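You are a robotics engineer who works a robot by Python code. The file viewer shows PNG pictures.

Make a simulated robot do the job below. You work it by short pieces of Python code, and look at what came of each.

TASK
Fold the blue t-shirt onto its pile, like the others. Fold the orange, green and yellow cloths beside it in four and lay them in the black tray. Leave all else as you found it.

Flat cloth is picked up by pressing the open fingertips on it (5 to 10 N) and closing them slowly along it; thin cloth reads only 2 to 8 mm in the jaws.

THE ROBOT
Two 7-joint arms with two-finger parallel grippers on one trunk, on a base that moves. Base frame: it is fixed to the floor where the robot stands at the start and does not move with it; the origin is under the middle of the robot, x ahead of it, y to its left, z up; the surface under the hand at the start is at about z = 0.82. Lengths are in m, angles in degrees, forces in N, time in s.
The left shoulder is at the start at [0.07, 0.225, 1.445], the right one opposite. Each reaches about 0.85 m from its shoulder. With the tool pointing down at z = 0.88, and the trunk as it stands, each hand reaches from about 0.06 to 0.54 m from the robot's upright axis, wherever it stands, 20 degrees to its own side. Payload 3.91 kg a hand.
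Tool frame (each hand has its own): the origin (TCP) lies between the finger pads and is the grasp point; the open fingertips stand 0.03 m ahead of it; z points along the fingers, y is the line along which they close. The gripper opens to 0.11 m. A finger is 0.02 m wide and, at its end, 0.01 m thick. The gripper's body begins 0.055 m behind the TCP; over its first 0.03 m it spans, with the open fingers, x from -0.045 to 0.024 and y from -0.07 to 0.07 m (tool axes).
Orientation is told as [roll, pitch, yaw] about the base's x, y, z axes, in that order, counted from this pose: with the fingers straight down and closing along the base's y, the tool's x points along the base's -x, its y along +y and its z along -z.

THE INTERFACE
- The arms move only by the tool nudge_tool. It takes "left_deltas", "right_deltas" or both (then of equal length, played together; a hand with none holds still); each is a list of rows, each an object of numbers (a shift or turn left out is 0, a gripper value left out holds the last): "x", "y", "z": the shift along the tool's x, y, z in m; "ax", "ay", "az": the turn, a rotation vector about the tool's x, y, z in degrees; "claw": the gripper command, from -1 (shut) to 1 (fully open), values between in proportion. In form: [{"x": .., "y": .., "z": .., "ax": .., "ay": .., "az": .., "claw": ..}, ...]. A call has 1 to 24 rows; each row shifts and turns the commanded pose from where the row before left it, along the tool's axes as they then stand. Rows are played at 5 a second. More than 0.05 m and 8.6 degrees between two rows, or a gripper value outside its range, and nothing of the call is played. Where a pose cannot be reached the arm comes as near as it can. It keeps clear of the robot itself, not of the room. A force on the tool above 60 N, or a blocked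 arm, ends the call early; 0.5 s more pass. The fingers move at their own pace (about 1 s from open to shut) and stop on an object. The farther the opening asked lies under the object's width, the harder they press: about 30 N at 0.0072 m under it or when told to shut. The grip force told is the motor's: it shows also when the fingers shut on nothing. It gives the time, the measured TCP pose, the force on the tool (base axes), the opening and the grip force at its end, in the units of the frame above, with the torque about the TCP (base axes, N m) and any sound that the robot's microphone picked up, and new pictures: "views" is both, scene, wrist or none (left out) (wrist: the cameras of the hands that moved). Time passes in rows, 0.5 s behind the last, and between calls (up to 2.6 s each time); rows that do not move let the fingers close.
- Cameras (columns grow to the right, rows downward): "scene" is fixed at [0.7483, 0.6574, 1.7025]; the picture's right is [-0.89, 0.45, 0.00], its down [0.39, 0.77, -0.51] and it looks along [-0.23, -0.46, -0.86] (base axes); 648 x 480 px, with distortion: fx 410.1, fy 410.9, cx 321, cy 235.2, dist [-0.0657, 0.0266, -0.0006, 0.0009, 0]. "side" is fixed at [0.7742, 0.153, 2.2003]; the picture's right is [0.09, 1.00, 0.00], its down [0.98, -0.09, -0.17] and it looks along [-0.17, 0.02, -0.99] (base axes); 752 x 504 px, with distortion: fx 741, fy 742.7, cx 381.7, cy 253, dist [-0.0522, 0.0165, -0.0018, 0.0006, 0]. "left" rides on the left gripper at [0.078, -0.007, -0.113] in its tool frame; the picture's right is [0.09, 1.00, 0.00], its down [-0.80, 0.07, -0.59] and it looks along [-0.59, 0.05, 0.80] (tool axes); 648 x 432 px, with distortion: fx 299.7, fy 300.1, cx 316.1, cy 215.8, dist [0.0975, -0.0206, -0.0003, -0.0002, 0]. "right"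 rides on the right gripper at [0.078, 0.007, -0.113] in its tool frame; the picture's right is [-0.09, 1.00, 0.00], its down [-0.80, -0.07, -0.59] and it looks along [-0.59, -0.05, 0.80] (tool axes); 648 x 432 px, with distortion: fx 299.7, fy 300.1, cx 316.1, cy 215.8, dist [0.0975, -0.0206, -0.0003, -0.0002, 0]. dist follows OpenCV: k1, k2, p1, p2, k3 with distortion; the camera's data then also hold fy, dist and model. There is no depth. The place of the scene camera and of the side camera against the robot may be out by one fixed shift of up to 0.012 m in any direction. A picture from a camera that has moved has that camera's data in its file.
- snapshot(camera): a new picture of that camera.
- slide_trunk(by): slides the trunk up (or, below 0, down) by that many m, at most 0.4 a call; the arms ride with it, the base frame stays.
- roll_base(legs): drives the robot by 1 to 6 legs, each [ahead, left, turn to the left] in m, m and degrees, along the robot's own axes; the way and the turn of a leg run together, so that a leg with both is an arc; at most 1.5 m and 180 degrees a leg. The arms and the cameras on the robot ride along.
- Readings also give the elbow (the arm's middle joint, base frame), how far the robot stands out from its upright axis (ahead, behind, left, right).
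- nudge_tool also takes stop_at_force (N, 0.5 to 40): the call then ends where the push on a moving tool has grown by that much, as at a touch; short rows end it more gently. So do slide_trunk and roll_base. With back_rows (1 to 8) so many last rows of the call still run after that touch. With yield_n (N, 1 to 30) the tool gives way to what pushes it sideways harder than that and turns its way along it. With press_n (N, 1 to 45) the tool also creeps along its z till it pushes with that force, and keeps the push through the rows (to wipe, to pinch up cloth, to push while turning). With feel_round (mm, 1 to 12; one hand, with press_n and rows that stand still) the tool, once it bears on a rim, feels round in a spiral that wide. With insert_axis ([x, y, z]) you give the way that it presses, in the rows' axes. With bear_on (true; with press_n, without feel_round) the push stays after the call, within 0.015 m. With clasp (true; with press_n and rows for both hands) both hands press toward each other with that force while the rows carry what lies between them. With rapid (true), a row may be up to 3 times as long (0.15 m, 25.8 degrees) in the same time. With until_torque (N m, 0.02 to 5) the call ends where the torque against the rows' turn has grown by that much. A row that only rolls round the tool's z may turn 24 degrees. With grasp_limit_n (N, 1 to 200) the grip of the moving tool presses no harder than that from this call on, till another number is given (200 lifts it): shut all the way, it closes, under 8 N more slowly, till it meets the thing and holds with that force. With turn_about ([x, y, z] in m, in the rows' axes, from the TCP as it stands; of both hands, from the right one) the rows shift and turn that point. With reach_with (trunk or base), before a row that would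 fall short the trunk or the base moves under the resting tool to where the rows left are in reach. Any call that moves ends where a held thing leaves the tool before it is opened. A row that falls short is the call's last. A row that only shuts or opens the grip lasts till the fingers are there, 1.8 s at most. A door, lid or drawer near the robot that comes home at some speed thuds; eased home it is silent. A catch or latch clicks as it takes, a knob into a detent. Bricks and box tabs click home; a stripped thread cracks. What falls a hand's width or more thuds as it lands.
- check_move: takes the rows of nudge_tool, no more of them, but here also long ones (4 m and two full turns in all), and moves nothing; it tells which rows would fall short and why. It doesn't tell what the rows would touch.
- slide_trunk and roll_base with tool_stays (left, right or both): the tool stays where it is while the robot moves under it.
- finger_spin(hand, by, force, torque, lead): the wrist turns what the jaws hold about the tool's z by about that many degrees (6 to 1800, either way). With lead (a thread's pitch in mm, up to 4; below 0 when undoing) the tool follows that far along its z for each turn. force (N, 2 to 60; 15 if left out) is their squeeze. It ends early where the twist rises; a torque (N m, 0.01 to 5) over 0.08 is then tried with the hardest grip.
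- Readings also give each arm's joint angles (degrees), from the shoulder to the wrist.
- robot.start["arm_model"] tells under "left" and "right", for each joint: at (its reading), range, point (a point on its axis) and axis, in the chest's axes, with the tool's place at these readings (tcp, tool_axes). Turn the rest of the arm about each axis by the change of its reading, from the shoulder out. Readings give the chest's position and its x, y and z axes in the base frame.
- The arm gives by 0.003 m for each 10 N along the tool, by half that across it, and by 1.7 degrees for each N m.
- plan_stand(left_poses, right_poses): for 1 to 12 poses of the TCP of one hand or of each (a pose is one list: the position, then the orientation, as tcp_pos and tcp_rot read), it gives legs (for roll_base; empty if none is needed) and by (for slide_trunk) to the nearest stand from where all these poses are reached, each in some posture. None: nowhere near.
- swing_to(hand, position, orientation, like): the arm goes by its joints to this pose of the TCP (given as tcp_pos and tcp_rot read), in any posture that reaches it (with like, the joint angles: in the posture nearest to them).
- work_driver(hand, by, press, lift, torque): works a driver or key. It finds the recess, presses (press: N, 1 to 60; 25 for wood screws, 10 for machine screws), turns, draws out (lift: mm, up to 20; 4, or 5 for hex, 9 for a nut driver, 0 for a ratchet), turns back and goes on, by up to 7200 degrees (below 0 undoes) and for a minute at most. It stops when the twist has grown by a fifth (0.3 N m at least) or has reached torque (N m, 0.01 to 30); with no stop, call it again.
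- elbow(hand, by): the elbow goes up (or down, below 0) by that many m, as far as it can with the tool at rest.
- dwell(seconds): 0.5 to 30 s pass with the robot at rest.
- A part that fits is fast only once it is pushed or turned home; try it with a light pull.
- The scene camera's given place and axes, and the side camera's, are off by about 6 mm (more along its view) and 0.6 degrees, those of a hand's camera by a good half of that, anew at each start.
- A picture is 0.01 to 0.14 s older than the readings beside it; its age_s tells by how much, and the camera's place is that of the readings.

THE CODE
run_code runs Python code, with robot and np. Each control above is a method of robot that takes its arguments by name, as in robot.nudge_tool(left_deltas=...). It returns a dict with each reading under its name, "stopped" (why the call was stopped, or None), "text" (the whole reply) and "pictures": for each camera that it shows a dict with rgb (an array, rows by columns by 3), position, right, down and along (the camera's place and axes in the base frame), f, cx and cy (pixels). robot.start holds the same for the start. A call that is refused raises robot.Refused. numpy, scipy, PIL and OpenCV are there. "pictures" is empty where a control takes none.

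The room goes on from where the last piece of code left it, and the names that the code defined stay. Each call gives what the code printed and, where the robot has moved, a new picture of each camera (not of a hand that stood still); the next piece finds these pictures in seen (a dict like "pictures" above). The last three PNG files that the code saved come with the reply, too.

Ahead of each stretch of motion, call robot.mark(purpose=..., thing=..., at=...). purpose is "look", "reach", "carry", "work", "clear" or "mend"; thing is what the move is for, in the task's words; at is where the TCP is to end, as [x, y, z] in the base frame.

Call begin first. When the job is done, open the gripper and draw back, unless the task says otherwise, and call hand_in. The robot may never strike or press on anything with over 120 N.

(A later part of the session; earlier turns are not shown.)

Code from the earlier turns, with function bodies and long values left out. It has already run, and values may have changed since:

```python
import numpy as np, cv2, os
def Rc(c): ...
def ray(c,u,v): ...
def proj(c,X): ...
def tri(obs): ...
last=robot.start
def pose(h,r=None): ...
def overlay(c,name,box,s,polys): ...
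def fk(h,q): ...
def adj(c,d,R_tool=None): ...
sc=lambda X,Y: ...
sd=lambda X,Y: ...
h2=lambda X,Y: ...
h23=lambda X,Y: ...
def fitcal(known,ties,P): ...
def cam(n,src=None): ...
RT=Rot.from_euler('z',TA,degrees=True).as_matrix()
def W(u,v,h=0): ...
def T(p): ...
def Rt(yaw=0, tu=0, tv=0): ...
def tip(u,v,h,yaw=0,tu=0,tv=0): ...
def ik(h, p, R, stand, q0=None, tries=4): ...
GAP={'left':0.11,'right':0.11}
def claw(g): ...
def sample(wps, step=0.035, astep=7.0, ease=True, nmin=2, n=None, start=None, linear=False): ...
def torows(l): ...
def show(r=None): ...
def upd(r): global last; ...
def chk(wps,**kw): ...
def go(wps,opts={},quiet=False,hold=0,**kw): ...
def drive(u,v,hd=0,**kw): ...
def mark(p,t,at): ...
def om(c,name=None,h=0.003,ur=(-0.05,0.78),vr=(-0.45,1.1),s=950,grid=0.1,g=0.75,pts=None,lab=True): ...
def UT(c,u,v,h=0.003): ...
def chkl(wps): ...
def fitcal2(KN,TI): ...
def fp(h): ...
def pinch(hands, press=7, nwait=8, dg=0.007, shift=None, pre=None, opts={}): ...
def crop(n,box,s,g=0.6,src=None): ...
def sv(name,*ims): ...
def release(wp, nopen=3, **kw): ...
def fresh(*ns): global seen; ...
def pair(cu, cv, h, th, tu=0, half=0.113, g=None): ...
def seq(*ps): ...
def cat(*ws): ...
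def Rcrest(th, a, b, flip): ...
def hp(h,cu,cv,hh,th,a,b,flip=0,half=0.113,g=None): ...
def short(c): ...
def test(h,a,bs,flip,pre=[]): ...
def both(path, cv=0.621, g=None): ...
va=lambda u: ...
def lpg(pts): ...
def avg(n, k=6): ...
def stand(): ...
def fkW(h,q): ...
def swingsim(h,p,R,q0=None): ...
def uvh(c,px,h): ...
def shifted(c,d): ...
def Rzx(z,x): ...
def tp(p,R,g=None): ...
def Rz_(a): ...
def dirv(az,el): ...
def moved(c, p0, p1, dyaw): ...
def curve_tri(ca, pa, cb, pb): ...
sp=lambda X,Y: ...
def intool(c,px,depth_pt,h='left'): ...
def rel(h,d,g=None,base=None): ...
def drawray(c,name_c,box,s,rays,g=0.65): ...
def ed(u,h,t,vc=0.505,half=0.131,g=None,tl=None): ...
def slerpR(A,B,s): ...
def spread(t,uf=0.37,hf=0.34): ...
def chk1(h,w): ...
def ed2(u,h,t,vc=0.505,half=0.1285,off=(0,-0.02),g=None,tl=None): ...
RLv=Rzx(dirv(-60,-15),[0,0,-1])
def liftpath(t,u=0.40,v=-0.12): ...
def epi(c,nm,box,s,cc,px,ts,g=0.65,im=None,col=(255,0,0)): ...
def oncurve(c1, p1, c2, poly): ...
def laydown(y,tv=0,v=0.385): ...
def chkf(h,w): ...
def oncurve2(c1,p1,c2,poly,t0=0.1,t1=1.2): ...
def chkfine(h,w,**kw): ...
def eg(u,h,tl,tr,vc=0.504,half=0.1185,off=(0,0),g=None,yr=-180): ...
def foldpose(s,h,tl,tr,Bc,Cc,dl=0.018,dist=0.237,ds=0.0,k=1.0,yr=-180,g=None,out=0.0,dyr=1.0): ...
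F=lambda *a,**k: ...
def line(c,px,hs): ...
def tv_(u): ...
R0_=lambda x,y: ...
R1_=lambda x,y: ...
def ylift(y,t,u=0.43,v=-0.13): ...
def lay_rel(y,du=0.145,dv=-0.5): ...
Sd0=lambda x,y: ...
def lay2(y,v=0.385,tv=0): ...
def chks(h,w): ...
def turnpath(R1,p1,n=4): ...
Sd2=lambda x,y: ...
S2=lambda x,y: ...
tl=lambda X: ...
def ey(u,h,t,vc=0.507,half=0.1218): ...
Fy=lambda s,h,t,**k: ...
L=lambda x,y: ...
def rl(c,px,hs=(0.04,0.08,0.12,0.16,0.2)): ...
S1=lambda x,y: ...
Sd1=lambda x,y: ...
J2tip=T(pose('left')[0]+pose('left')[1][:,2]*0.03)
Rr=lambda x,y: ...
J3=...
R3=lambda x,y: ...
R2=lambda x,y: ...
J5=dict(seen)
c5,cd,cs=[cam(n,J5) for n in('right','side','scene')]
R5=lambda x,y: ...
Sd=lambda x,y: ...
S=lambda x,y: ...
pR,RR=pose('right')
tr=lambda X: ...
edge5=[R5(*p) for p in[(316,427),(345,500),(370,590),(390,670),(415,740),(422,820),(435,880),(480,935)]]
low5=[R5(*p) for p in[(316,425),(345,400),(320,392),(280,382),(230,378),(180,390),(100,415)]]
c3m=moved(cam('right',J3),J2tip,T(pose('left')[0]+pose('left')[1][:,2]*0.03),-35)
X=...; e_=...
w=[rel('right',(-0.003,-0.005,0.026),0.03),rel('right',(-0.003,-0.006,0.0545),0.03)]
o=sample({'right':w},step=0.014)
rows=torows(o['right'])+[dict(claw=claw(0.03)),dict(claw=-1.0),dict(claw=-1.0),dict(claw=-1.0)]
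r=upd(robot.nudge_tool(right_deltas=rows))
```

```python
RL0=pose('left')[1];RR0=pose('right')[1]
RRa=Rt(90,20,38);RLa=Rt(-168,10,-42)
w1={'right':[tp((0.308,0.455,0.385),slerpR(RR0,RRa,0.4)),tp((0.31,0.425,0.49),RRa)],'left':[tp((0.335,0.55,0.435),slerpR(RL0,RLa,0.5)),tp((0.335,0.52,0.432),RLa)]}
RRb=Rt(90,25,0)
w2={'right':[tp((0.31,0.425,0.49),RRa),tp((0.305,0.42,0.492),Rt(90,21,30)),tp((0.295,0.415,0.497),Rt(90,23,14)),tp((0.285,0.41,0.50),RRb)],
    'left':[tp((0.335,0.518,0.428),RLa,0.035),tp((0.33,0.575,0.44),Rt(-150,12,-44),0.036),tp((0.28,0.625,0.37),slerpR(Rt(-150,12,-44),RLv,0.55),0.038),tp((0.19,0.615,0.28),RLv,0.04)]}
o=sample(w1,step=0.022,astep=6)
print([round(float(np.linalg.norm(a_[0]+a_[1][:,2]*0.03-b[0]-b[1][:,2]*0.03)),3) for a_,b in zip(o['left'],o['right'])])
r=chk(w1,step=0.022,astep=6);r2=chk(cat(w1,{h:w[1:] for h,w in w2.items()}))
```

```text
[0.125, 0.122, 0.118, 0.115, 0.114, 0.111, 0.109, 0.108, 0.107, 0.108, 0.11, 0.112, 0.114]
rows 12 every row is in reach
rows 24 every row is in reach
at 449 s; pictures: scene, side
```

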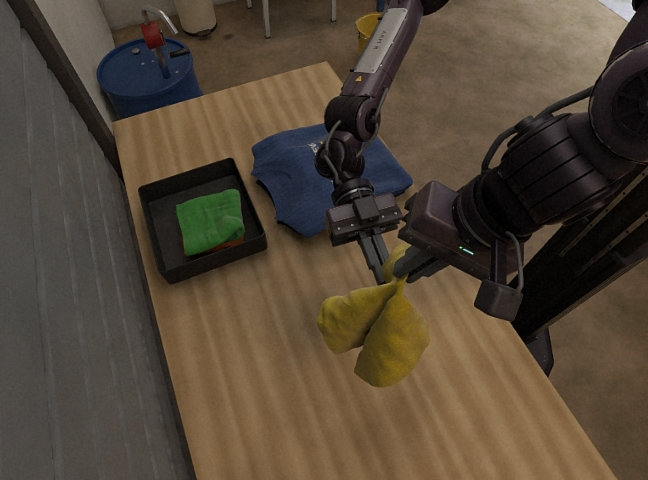

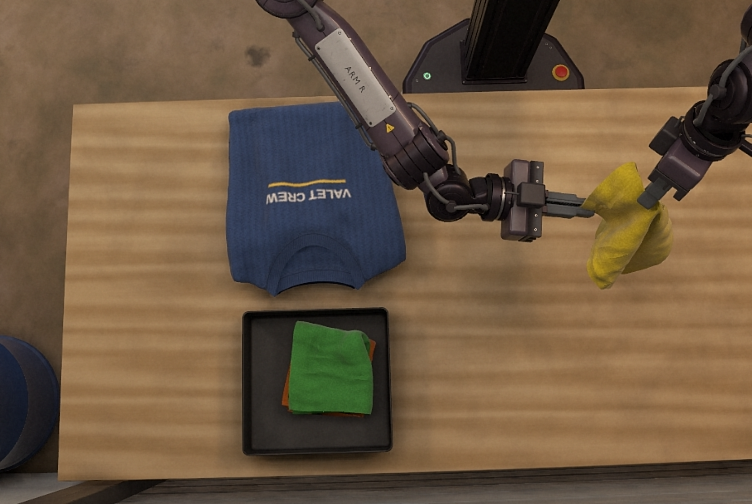

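```python
mark('mend','yellow cloth',w2['right'][-1][0])
r=go(w1,step=0.022,astep=6)
if not r['stopped'] and last['right_finger_gap']>0.001:
    r=release(w2,nopen=3,step=0.028,astep=7.5)
```

```text
rows 12
left tip(T) [0.3341 0.5205 0.4323] rot [43.5, 1.0, -171.4] F [-0.7, 1.6, -0.9] gap 0.0048 19.9 q [111, 40, -114, 104, -31, 20, -3] elb h 0.71
right tip(T) [0.3106 0.4254 0.4901] rot [-23.0, -37.1, 93.8] F [-0.7, 0.6, -0.3] gap 0.0028 29.8 q [91, 63, -74, 116, -61, 12, 60] elb h 0.64
t 452.1 stopped None base [0.035, 0.5448, -3.6] chest z 1.4473
["left joints allow a turn about the tool's z of: [180.0, -190.0]", "right joints allow a turn about the tool's z of: [110.0, -230.0]"]
left tip(T) [0.1897 0.615  0.2802] rot [-0.2, -75.0, -63.4] F [-2.0, 0.9, -3.5] gap 0.0406 0.0 q [61, 73, -122, 121, 25, 12, 49] elb h 0.57
right tip(T) [0.284  0.4097 0.4997] rot [-25.0, 0.1, 86.6] F [2.4, 0.4, -2.5] gap 0.0028 30.6 q [126, 38, -102, 120, -82, 6, 80] elb h 0.77
t 457.5 stopped None base [0.035, 0.5448, -3.6] chest z 1.4466
at 458 s; pictures: scene, right, left, side
```

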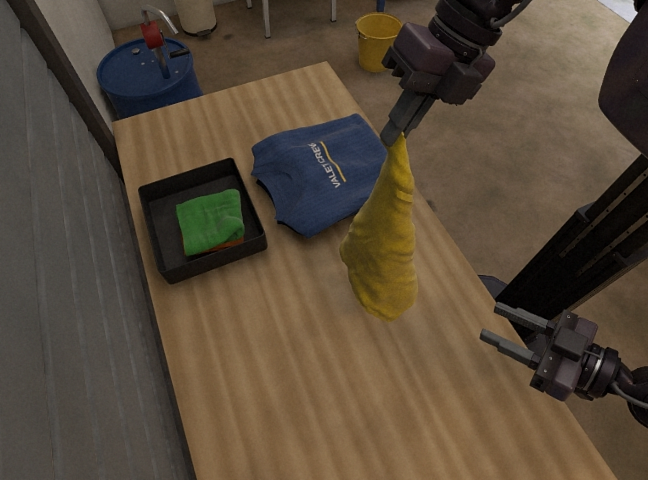

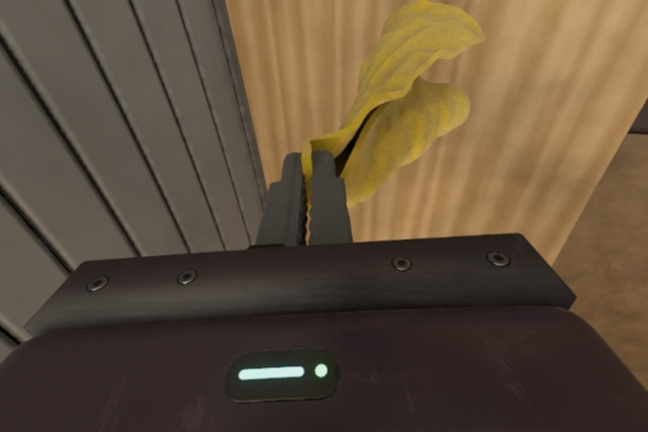

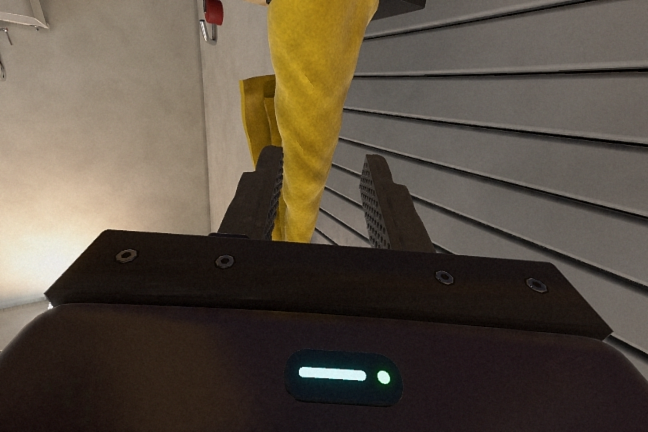

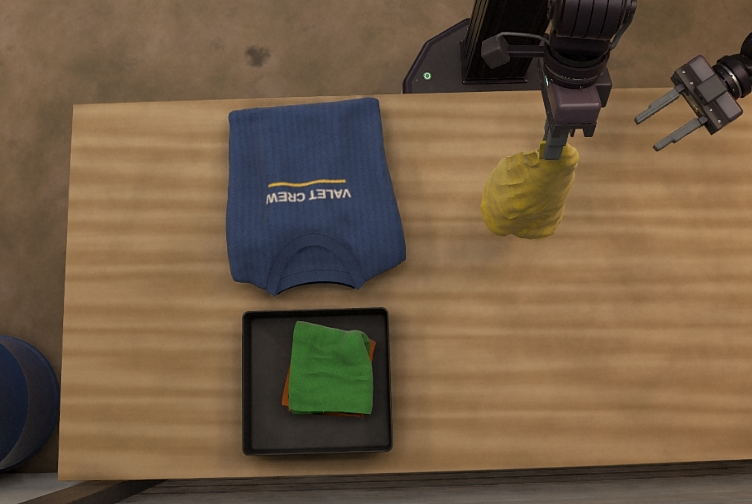

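```python
for n in('scene','side','left','right'): avg(n,6)
M0=dict(seen);M0tip=T(pose('right')[0]+pose('right')[1][:,2]*0.03)
sv('a.png',crop('scene',(300,90,500,320),4),crop('side',(460,100,640,280),5.5))
sv('b.png',crop('left',(160,0,460,260),3.4),crop('right',(200,0,560,260),2.6))
```

```text
at 464 s; pictures: a.png, b.png
```

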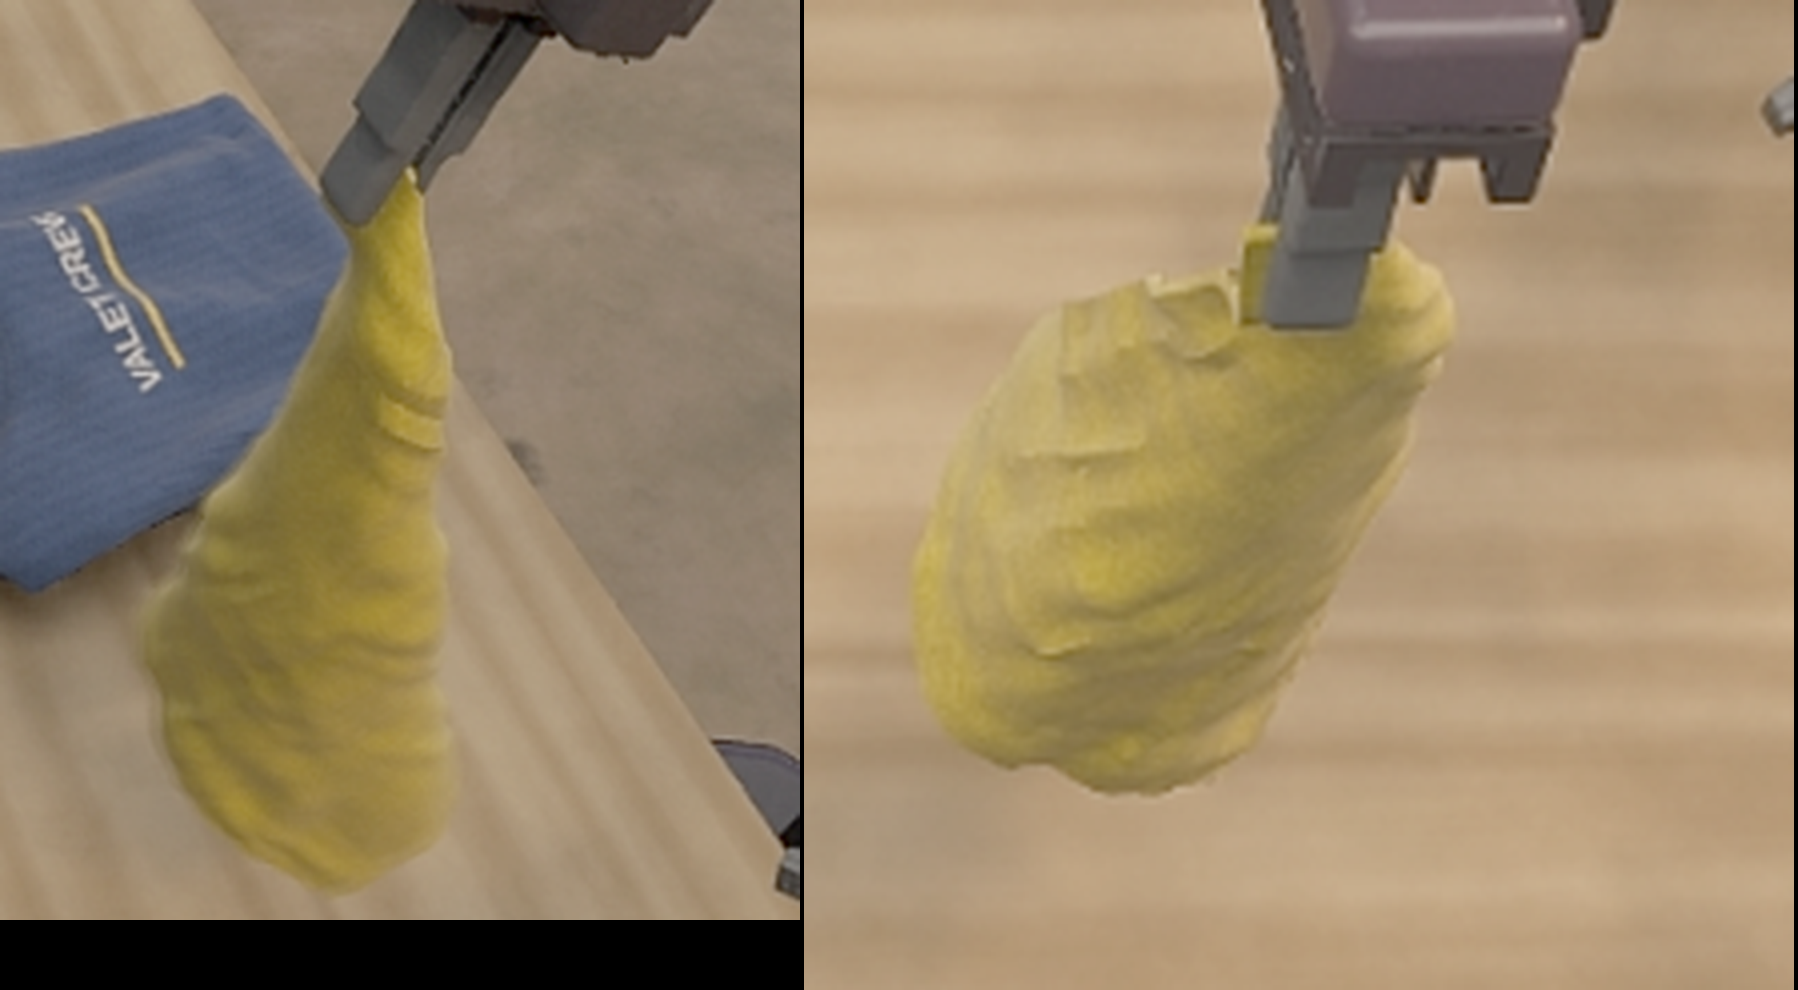

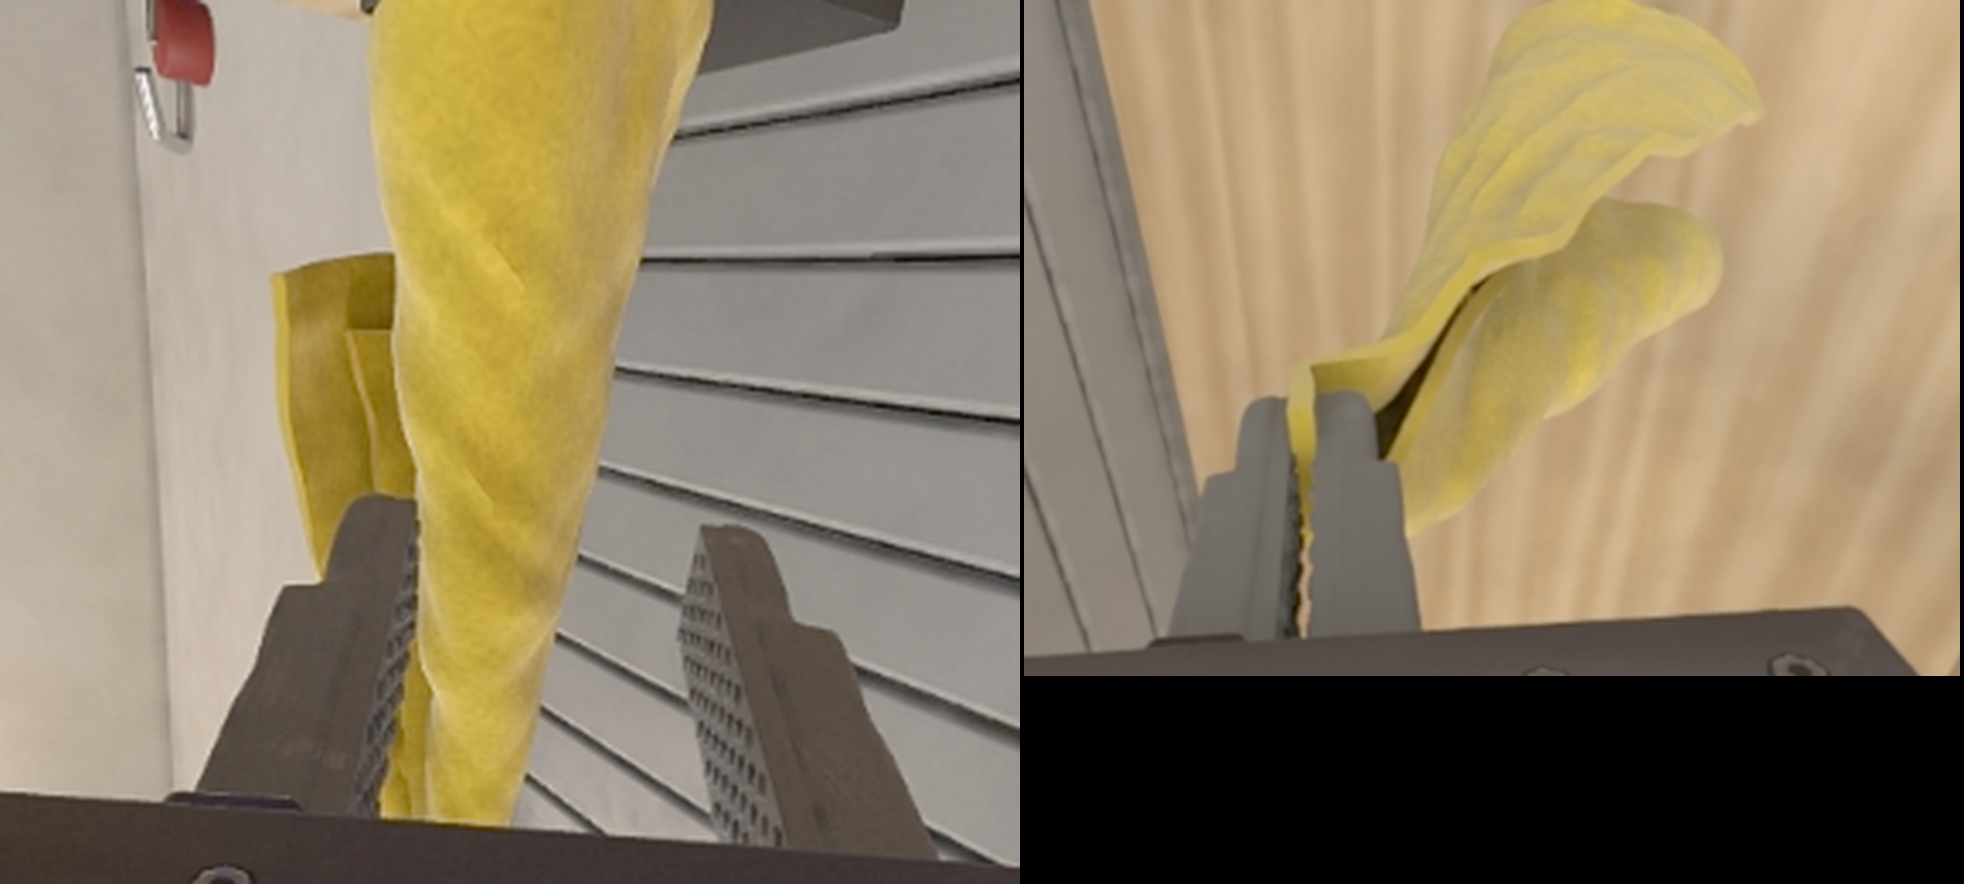

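```python
cl,cr,cs,cd=[cam(n,M0) for n in('left','right','scene','side')]
L=lambda x,y:(160+x/3.4-0.5,y/3.4-0.5);Rr=lambda x,y:(200+(x-1024)/2.6-0.5,y/2.6-0.5);Sd=lambda x,y:(460+(x-804)/5.5-0.5,100+y/5.5-0.5)
XD,e_=tri([(cl,*L(278,275)),(cr,*Rr(1758,118))]);TD=T(XD);print('D',TD.round(4),(TD-M0tip).round(3),np.round(e_,4),((proj(cd,XD)[0]+0.5-[460,100])*5.5+[804,0]).round())
low=[Rr(*p) for p in[(1760,112),(1745,75),(1715,42),(1675,15),(1630,0)]]
for p in[(305,265),(345,257),(390,253)]:
    X,d=oncurve2(cl,L(*p),cr,low,0.25,0.55);print('low',(T(X)-TD).round(4),round(d,1))
sid=[Rr(*p) for p in[(1755,120),(1720,130),(1685,150),(1645,155),(1595,195),(1562,240),(1490,258),(1440,305)]]
for p in[(281,330),(283,400),(298,470),(312,540)]:
    X,d=oncurve2(cl,L(*p),cr,sid,0.25,0.55);print('side',(T(X)-TD).round(4),round(d,1))
o=np.array(cl['position']);print('B ray',[(T(o+ray(cl,*L(350,332))*t)-TD).round(3).tolist() for t in(0.34,0.36,0.38,0.40)])
```

```text
D [0.2205 0.3995 0.2388] [-0.064 -0.01  -0.261] [0.0003 0.0003] [1052.  355.]
low [ 0.0169 -0.0219 -0.0044] 0.2
low [ 0.0353 -0.0329 -0.0088] 0.2
low [ 0.055  -0.0391 -0.0123] 1.6
side [ 0.0016 -0.0019  0.0155] 0.1
side [ 0.0029 -0.0051  0.0367] 0.2
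side [ 0.0085 -0.0074  0.0594] 0.2
side [ 0.0139 -0.0085  0.0838] 0.3
B ray [[0.012, 0.029, 0.014], [0.02, 0.011, 0.014], [0.027, -0.008, 0.014], [0.035, -0.026, 0.015]]
at 464 s; pictures: none, as the robot has not moved
```

```python
lobR=[Rr(*p) for p in[(1600,200),(1660,205),(1700,220),(1720,255),(1715,295),(1680,320),(1630,345),(1590,395),(1545,420)]]
for p in[(372,50),(378,180),(393,300),(405,420),(418,540)]:
    X,d=oncurve2(cl,L(*p),cr,lobR,0.2,0.5);print('lobe',T(X).round(3),round(d,1))
cs=cam('scene',M0)
for az in(-52,-45,-38):
    zg=dirv(az,-10);RLg=Rzx(zg,-np.array([0.003,-0.005,0.037]));ax=RT.T@RLg;fin=TD-ax[:,0]*0.017+zg*0.02
    print(az,'body corners',[(fin-zg*d+ax[:,1]*0.07).round(3).tolist() for d in(0.085,0.115)],chks('left',[tp(fin-zg*0.065,RLg),tp(fin,RLg)]))
```

```text
lobe [0.223 0.467 0.19 ] 0.1
lobe [0.236 0.441 0.213] 0.1
lobe [0.246 0.429 0.242] 0.2
lobe [0.256 0.419 0.278] 0.1
lobe [0.243 0.46  0.308] 0.1
-52 body corners [[0.238, 0.49, 0.268], [0.22, 0.514, 0.273]] OK
-45 body corners [[0.227, 0.491, 0.269], [0.206, 0.512, 0.275]] OK
-38 body corners [[0.215, 0.491, 0.271], [0.192, 0.509, 0.276]] OK
at 464 s; pictures: scene, side
```

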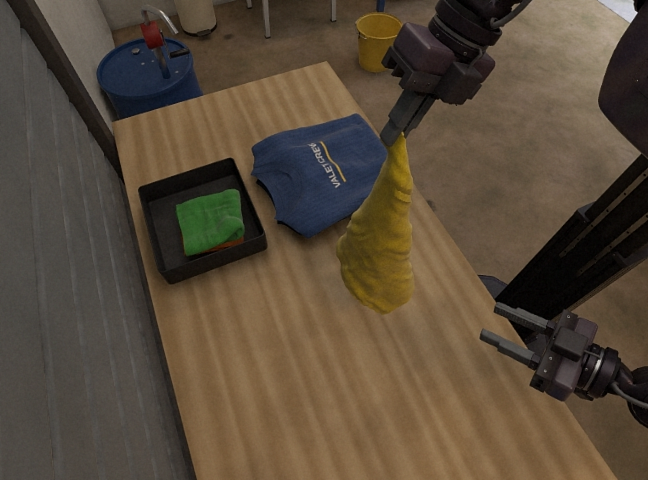

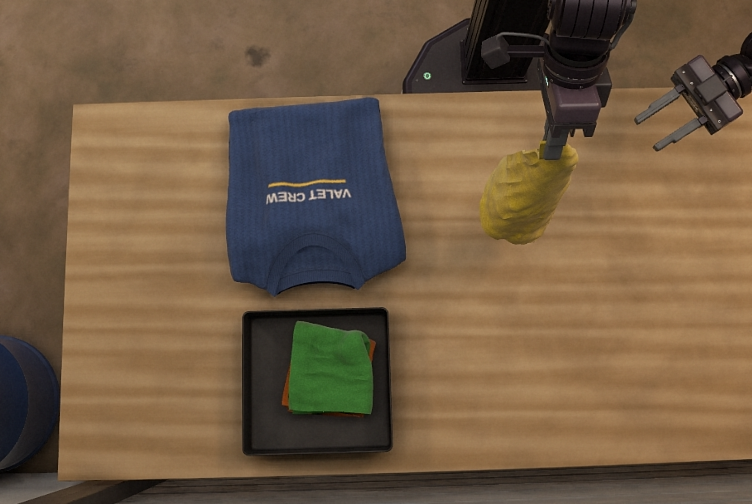

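```python
zg=dirv(-41,-10);RLg=Rzx(zg,-np.array([0.003,-0.005,0.037]));ax=RT.T@RLg;pre=TD-ax[:,0]*0.017-zg*0.045
w=[tp((0.165,0.52,0.275),slerpR(pose('left')[1],RLg,0.7),0.036),tp(pre,RLg,0.032)]
r=chk({'left':w+[tp(pre+zg*0.066,RLg)]},step=0.025)
if 'every row' in r['text']:
    mark('mend','yellow cloth',w[-1][0])
    r=go({'left':w},step=0.022,astep=5)
```

```text
rows 13 every row is in reach
rows 11
left tip(T) [0.1888 0.4262 0.2619] rot [15.3, -79.3, -60.3] F [-0.7, 1.3, -3.7] gap 0.0316 0.1 q [38, 28, -114, 108, 58, -22, 29] elb h 0.41
right tip(T) [0.2845 0.4081 0.4998] rot [-25.0, 0.0, 86.5] F [1.8, 0.6, -2.3] gap 0.0028 30.0 q [126, 39, -102, 120, -82, 5, 80] elb h 0.77
t 468.0 stopped None base [0.035, 0.5448, -3.6] chest z 1.4473
["left joints allow a turn about the tool's z of: [210.0, -190.0]"]
at 468 s; pictures: scene, left, side
```

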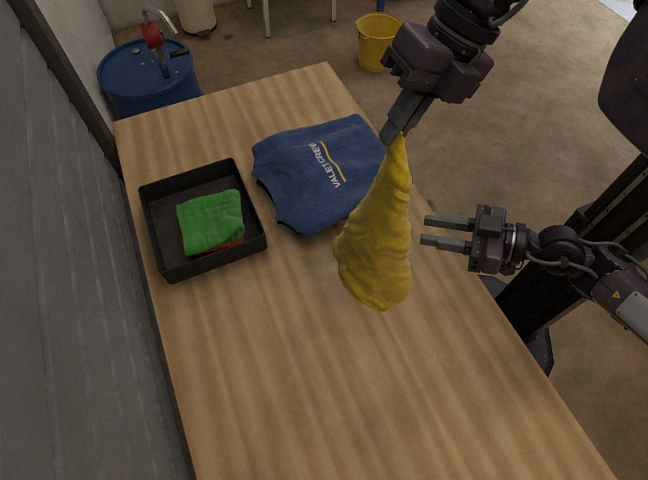

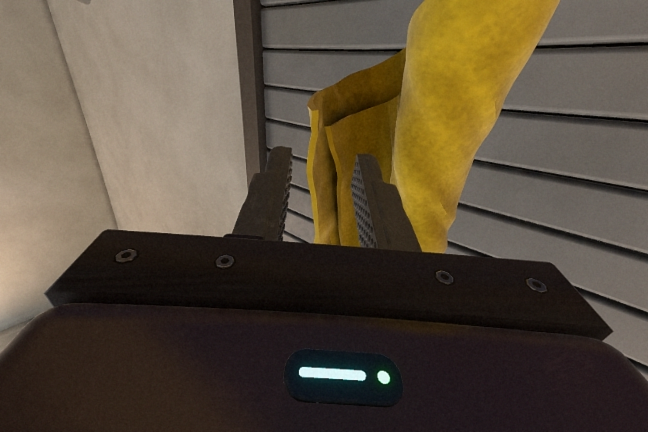

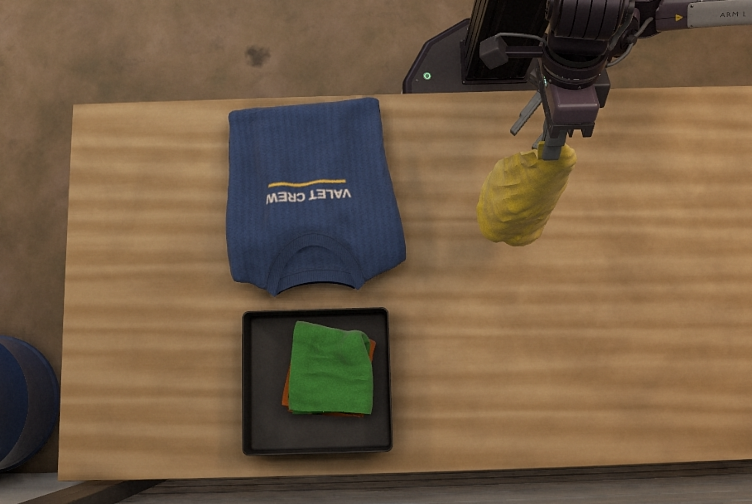

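```python
ims=[robot.snapshot(camera='left')['pictures']['left']['rgb'].astype(float) for i in range(6)]
def ymask(i): return (i[...,0]-i[...,2])>45
print([int((ymask(ims[0])^ymask(i)).sum()) for i in ims[1:]])
for n in('scene','side','left','right'): avg(n,5)
M1=dict(seen)
sv('a.png',crop('left',(220,0,460,250),3.8),crop('right',(330,0,620,200),3.6))
```

```text
[4648, 1324, 1310, 778, 1726]
at 468 s; pictures: a.png
```

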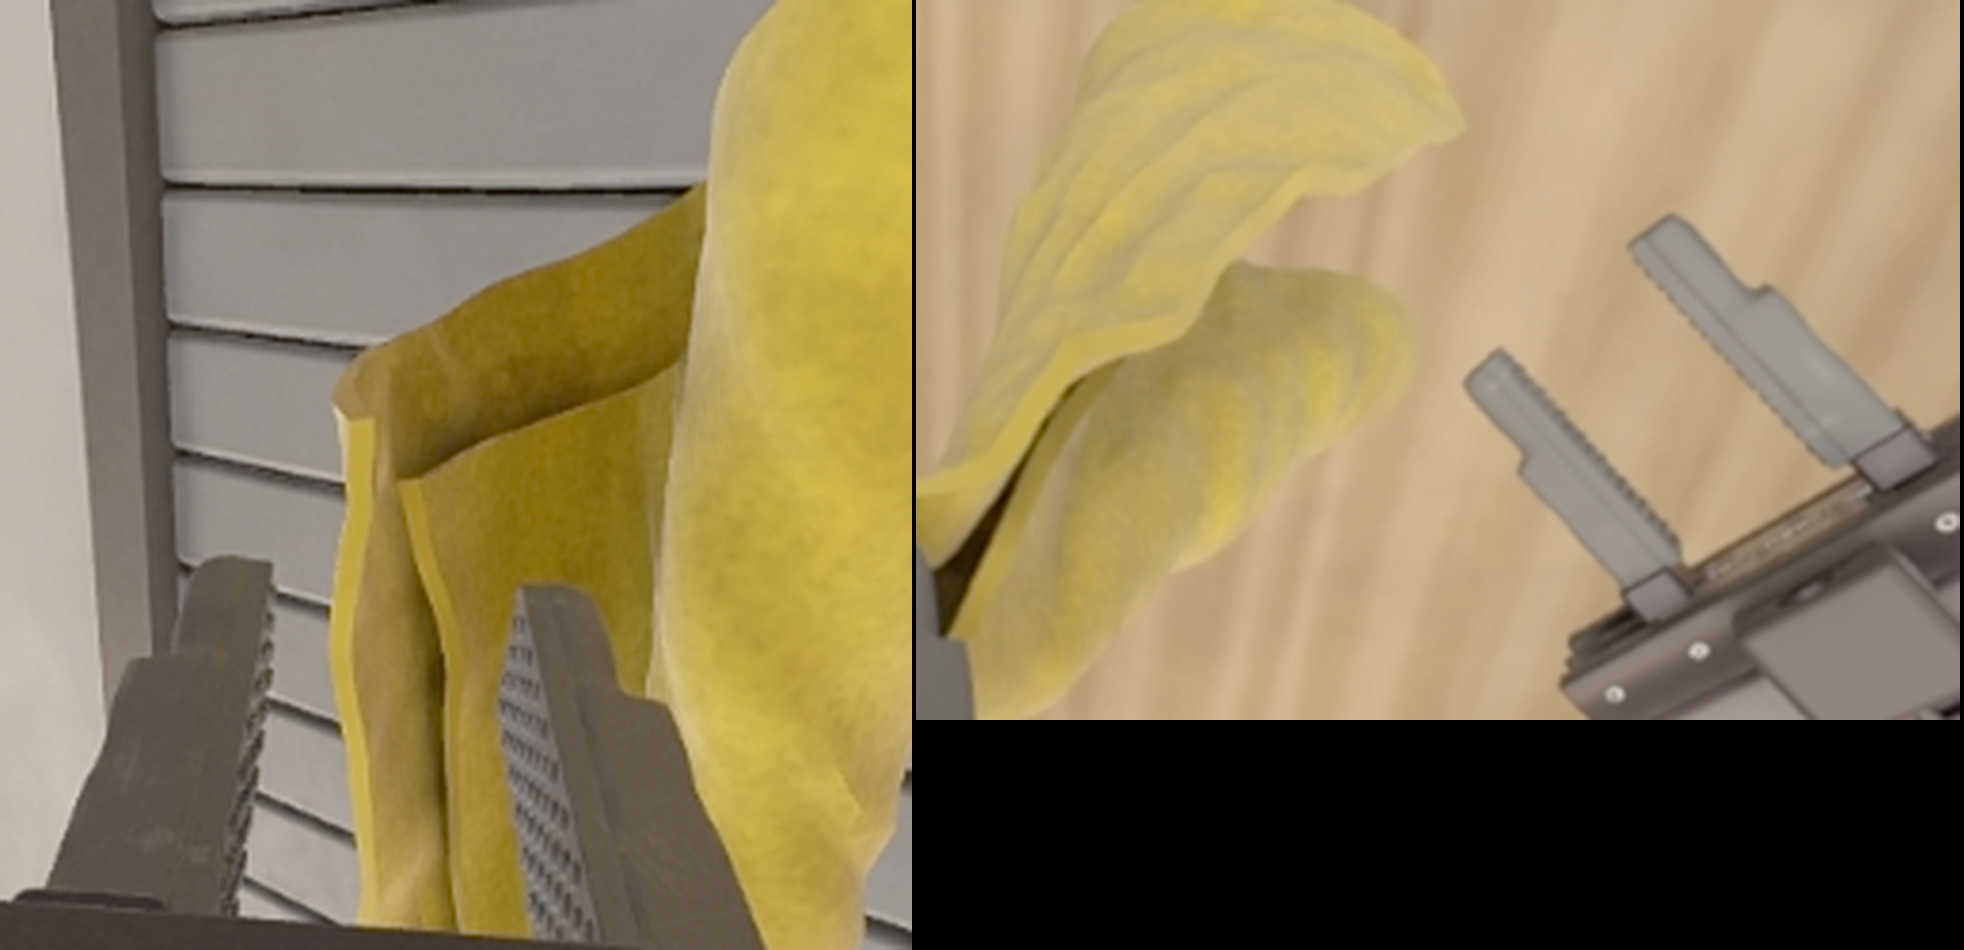

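```python
show()
sv('a.png',crop('left',(220,0,460,250),3.8,src=M1),crop('right',(330,0,600,250),3.6,src=M1))
sv('b.png',crop('left',(0,0,648,432),1.4,src=M1),crop('right',(0,0,648,432),1.4,src=M1))
sv('c.png',crop('scene',(0,0,648,480),1.4,src=M1),crop('side',(0,0,752,504),1.3,src=M1))
```

```text
left tip(T) [0.1888 0.4262 0.2619] rot [15.3, -79.3, -60.3] F [-0.7, 1.3, -3.7] gap 0.0316 0.1 q [38, 28, -114, 108, 58, -22, 29] elb h 0.41
right tip(T) [0.2845 0.4081 0.4998] rot [-25.0, 0.0, 86.5] F [1.8, 0.6, -2.3] gap 0.0028 30.0 q [126, 39, -102, 120, -82, 5, 80] elb h 0.77
t 468.0 stopped None base [0.035, 0.5448, -3.6] chest z 1.4473
at 468 s; pictures: a.png, b.png, c.png
```

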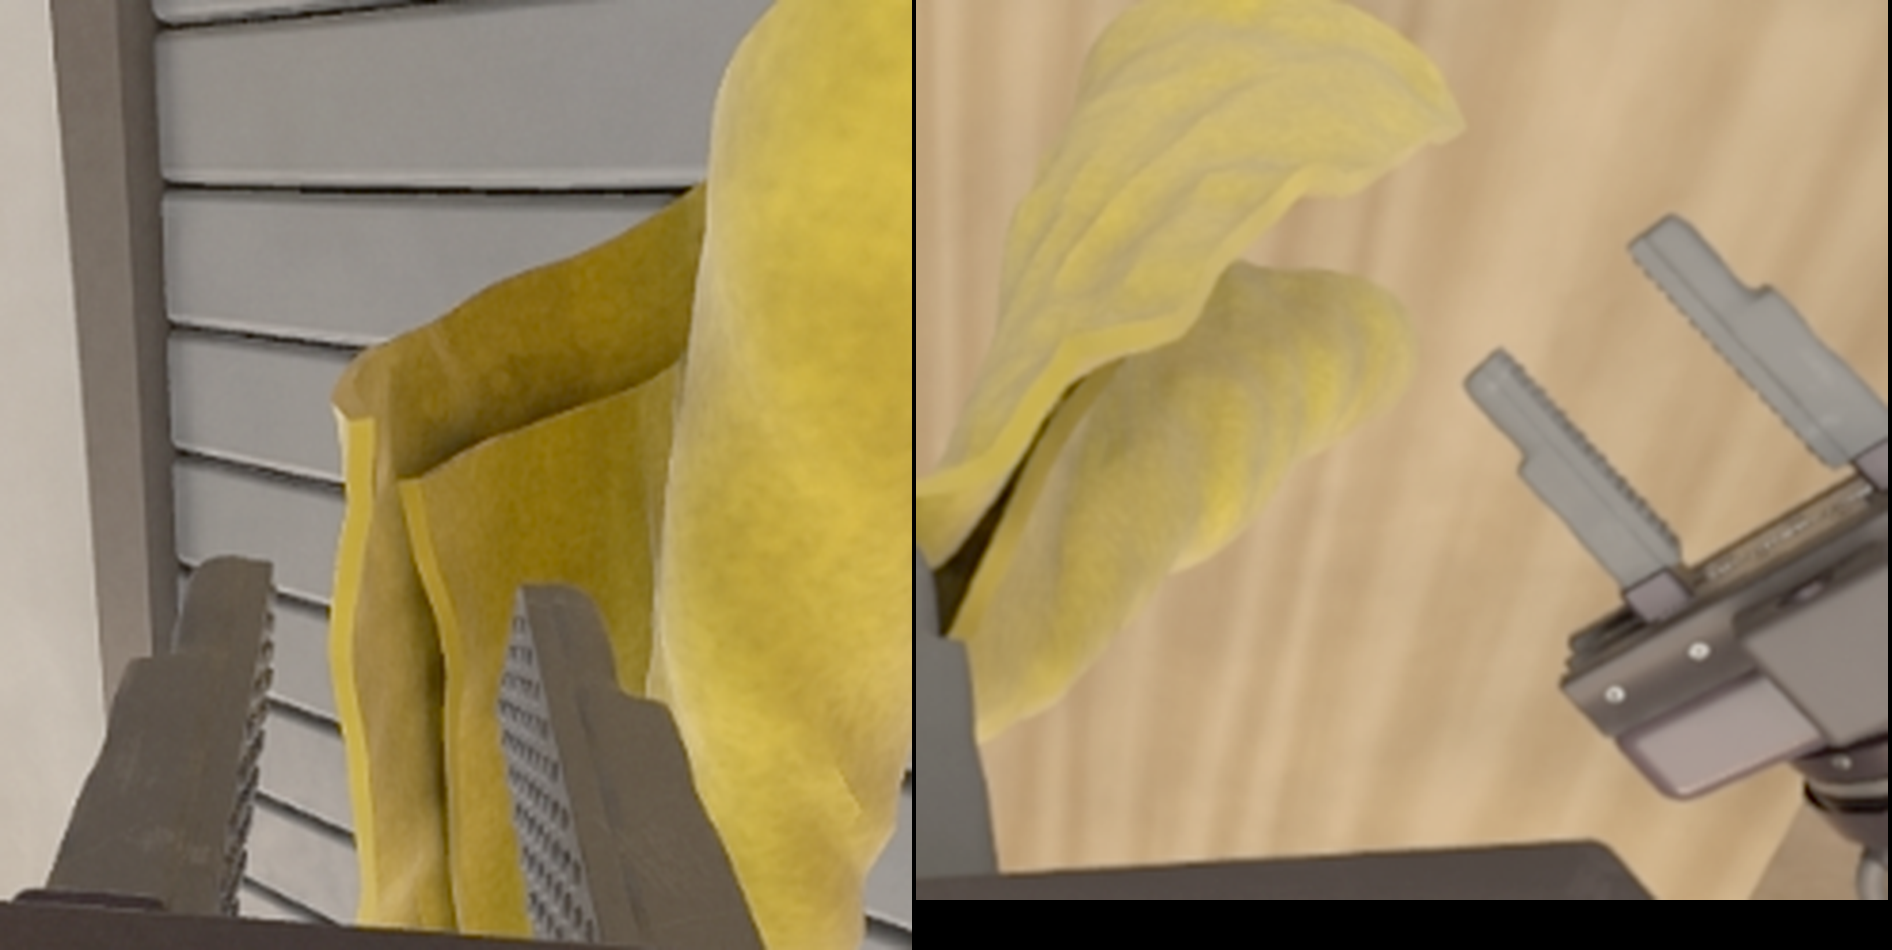

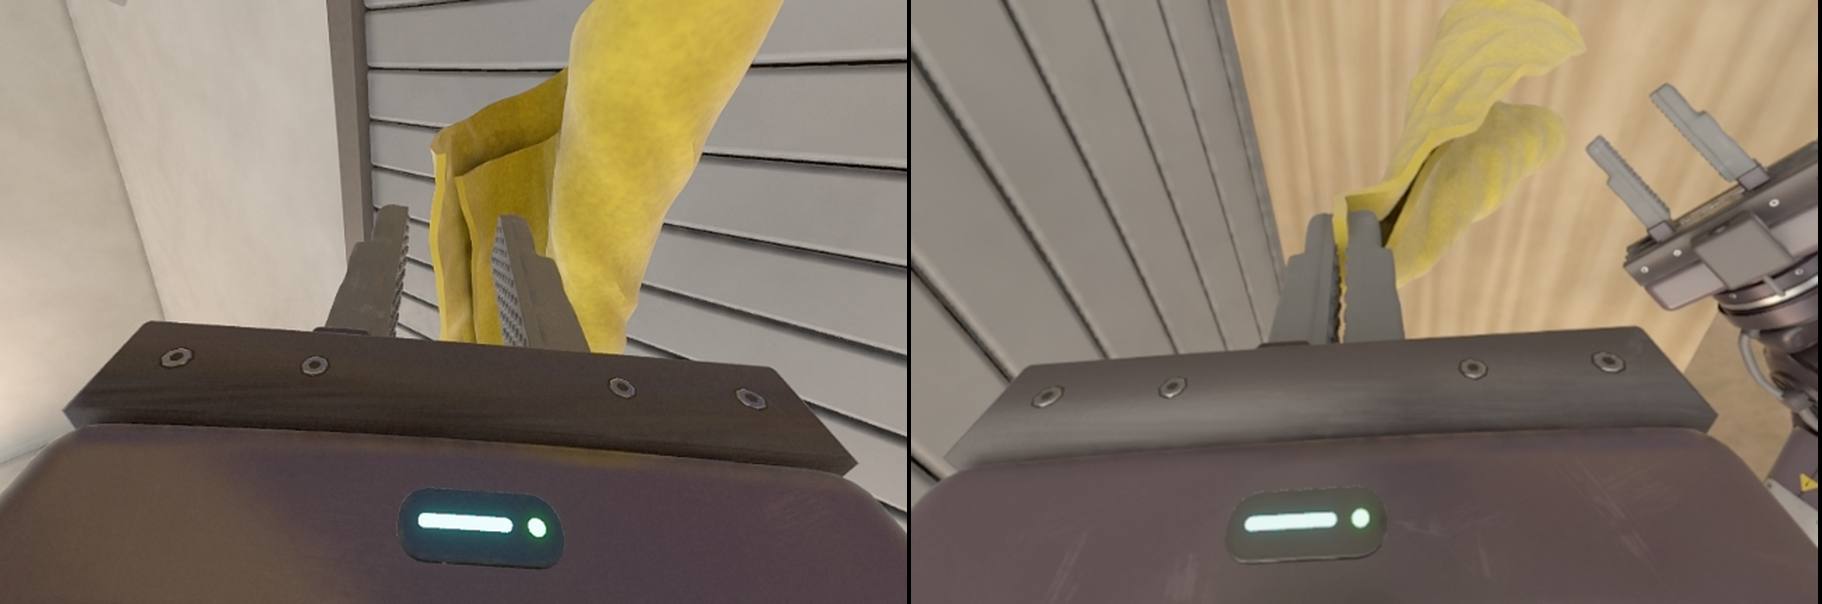

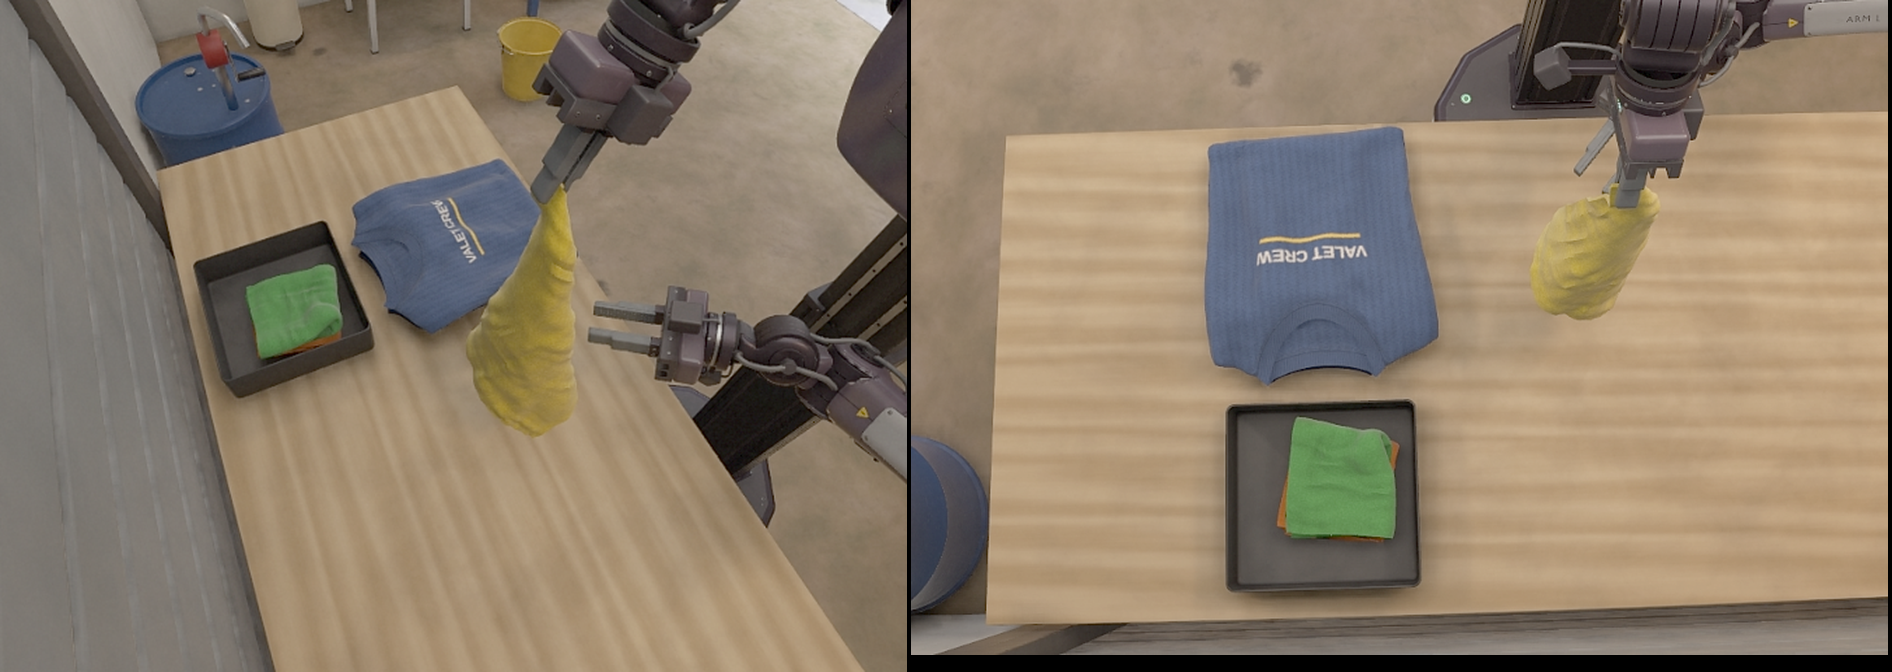

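```python
cl=cam('left',M1);cr=cam('right',M1)
L=lambda x,y:(220+x/3.8,y/3.8)
Rr=lambda x,y:(330+(x-916)/3.6,y/3.6)
p,R=pose('left')
X,e=tri([(cl,*L(360,420)),(cr,*Rr(1462,128))]);print(T(X).round(4),np.round(e,4),(R.T@(X-p)).round(4))
poly=np.array([Rr(*q) for q in [(1462,128),(1350,185),(1290,192),(1230,245),(1185,325),(1075,360),(1000,450),(940,520)]])
for q in [(360,420),(358,520),(345,620),(350,700),(358,800),(362,900)]:
    Y,d=oncurve2(cl,L(*q),cr,poly,0.1,0.5);print(q,T(Y).round(4),round(d,1),(R.T@(Y-p)).round(4))
poly2=np.array([Rr(*q) for q in [(1462,128),(1440,70),(1380,20),(1300,-5)]])
for q in [(338,395),(360,355),(490,290),(600,245)]:
    Y,d=oncurve2(cl,L(*q),cr,poly2,0.1,0.5);print('low',q,T(Y).round(4),round(d,1),(R.T@(Y-p)).round(4))
# fingertips
for a,b in [((245,560),(1655,225)),((555,588),(1485,360))]:
    X2,e=tri([(cl,*L(*a)),(cr,*Rr(*b))]);print('finger',np.round(e,4),(R.T@(X2-p)).round(4))
print(RT.T@R)
```

```text
[0.223  0.3903 0.2403] [0.0007 0.0007] [ 0.0122 -0.0052  0.0824]
(360, 420) [0.2238 0.3905 0.2404] 0.3 [ 0.012  -0.0045  0.0829]
(358, 520) [0.2257 0.3892 0.257 ] 0.3 [-0.0047 -0.0034  0.0821]
(345, 620) [0.2261 0.3865 0.2756] 0.2 [-0.0234 -0.0043  0.0809]
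(350, 700) [0.2292 0.3857 0.2922] 0.2 [-0.0401 -0.002   0.0808]
(358, 800) [0.234  0.3846 0.3155] 0.4 [-0.0637  0.0015  0.0808]
(362, 900) [0.2383 0.3832 0.3417] 0.4 [-0.0901  0.0046  0.0802]
low (338, 395) [0.2276 0.3821 0.2376] 0.1 [ 0.0131 -0.0084  0.0916]
low (360, 355) [0.2228 0.3909 0.2306] 0.1 [ 0.0219 -0.0053  0.0836]
low (490, 290) [0.2327 0.4084 0.2206] 23.5 [0.0334 0.0138 0.0815]
low (600, 245) [0.237  0.4241 0.2143] 40.0 [0.0416 0.028  0.0756]
finger [0.001 0.001] [ 0.0098 -0.02    0.0296]
finger [0.0004 0.0004] [0.0092 0.0224 0.0299]
[[-0.10207059  0.66317929  0.74146802]
 [ 0.15509251  0.74685539 -0.64664777]
 [-0.9826128   0.04899242 -0.17908611]]
at 468 s; pictures: none, as the robot has not moved
```

```python
w=rel('left',(-0.005,-0.005,0.072),0.03)
mark('mend','yellow cloth',w[0])
o=sample({'left':[w]},step=0.014)
rows=torows(o['left'])+[dict(claw=claw(0.03))]+[dict(claw=-1.0)]*3
r=upd(robot.nudge_tool(left_deltas=rows));GAP['left']=0.0;show()
for n in('left','right','scene','side'): avg(n,3)
sv('a.png',crop('left',(200,20,460,270),3.6),crop('right',(330,0,600,250),3.6))
```

```text
left tip(T) [0.2392 0.3744 0.2543] rot [16.1, -79.5, -61.1] F [-1.6, 0.0, -3.7] gap 0.0028 30.0 q [40, 19, -108, 96, 50, -25, 36] elb h 0.4
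right tip(T) [0.2845 0.4077 0.4998] rot [-25.0, 0.0, 86.5] F [1.9, 0.7, -2.4] gap 0.0028 30.0 q [126, 39, -102, 120, -82, 6, 80] elb h 0.77
t 470.8 stopped None base [0.035, 0.5448, -3.6] chest z 1.4464
at 472 s; pictures: scene, left, side, a.png
```

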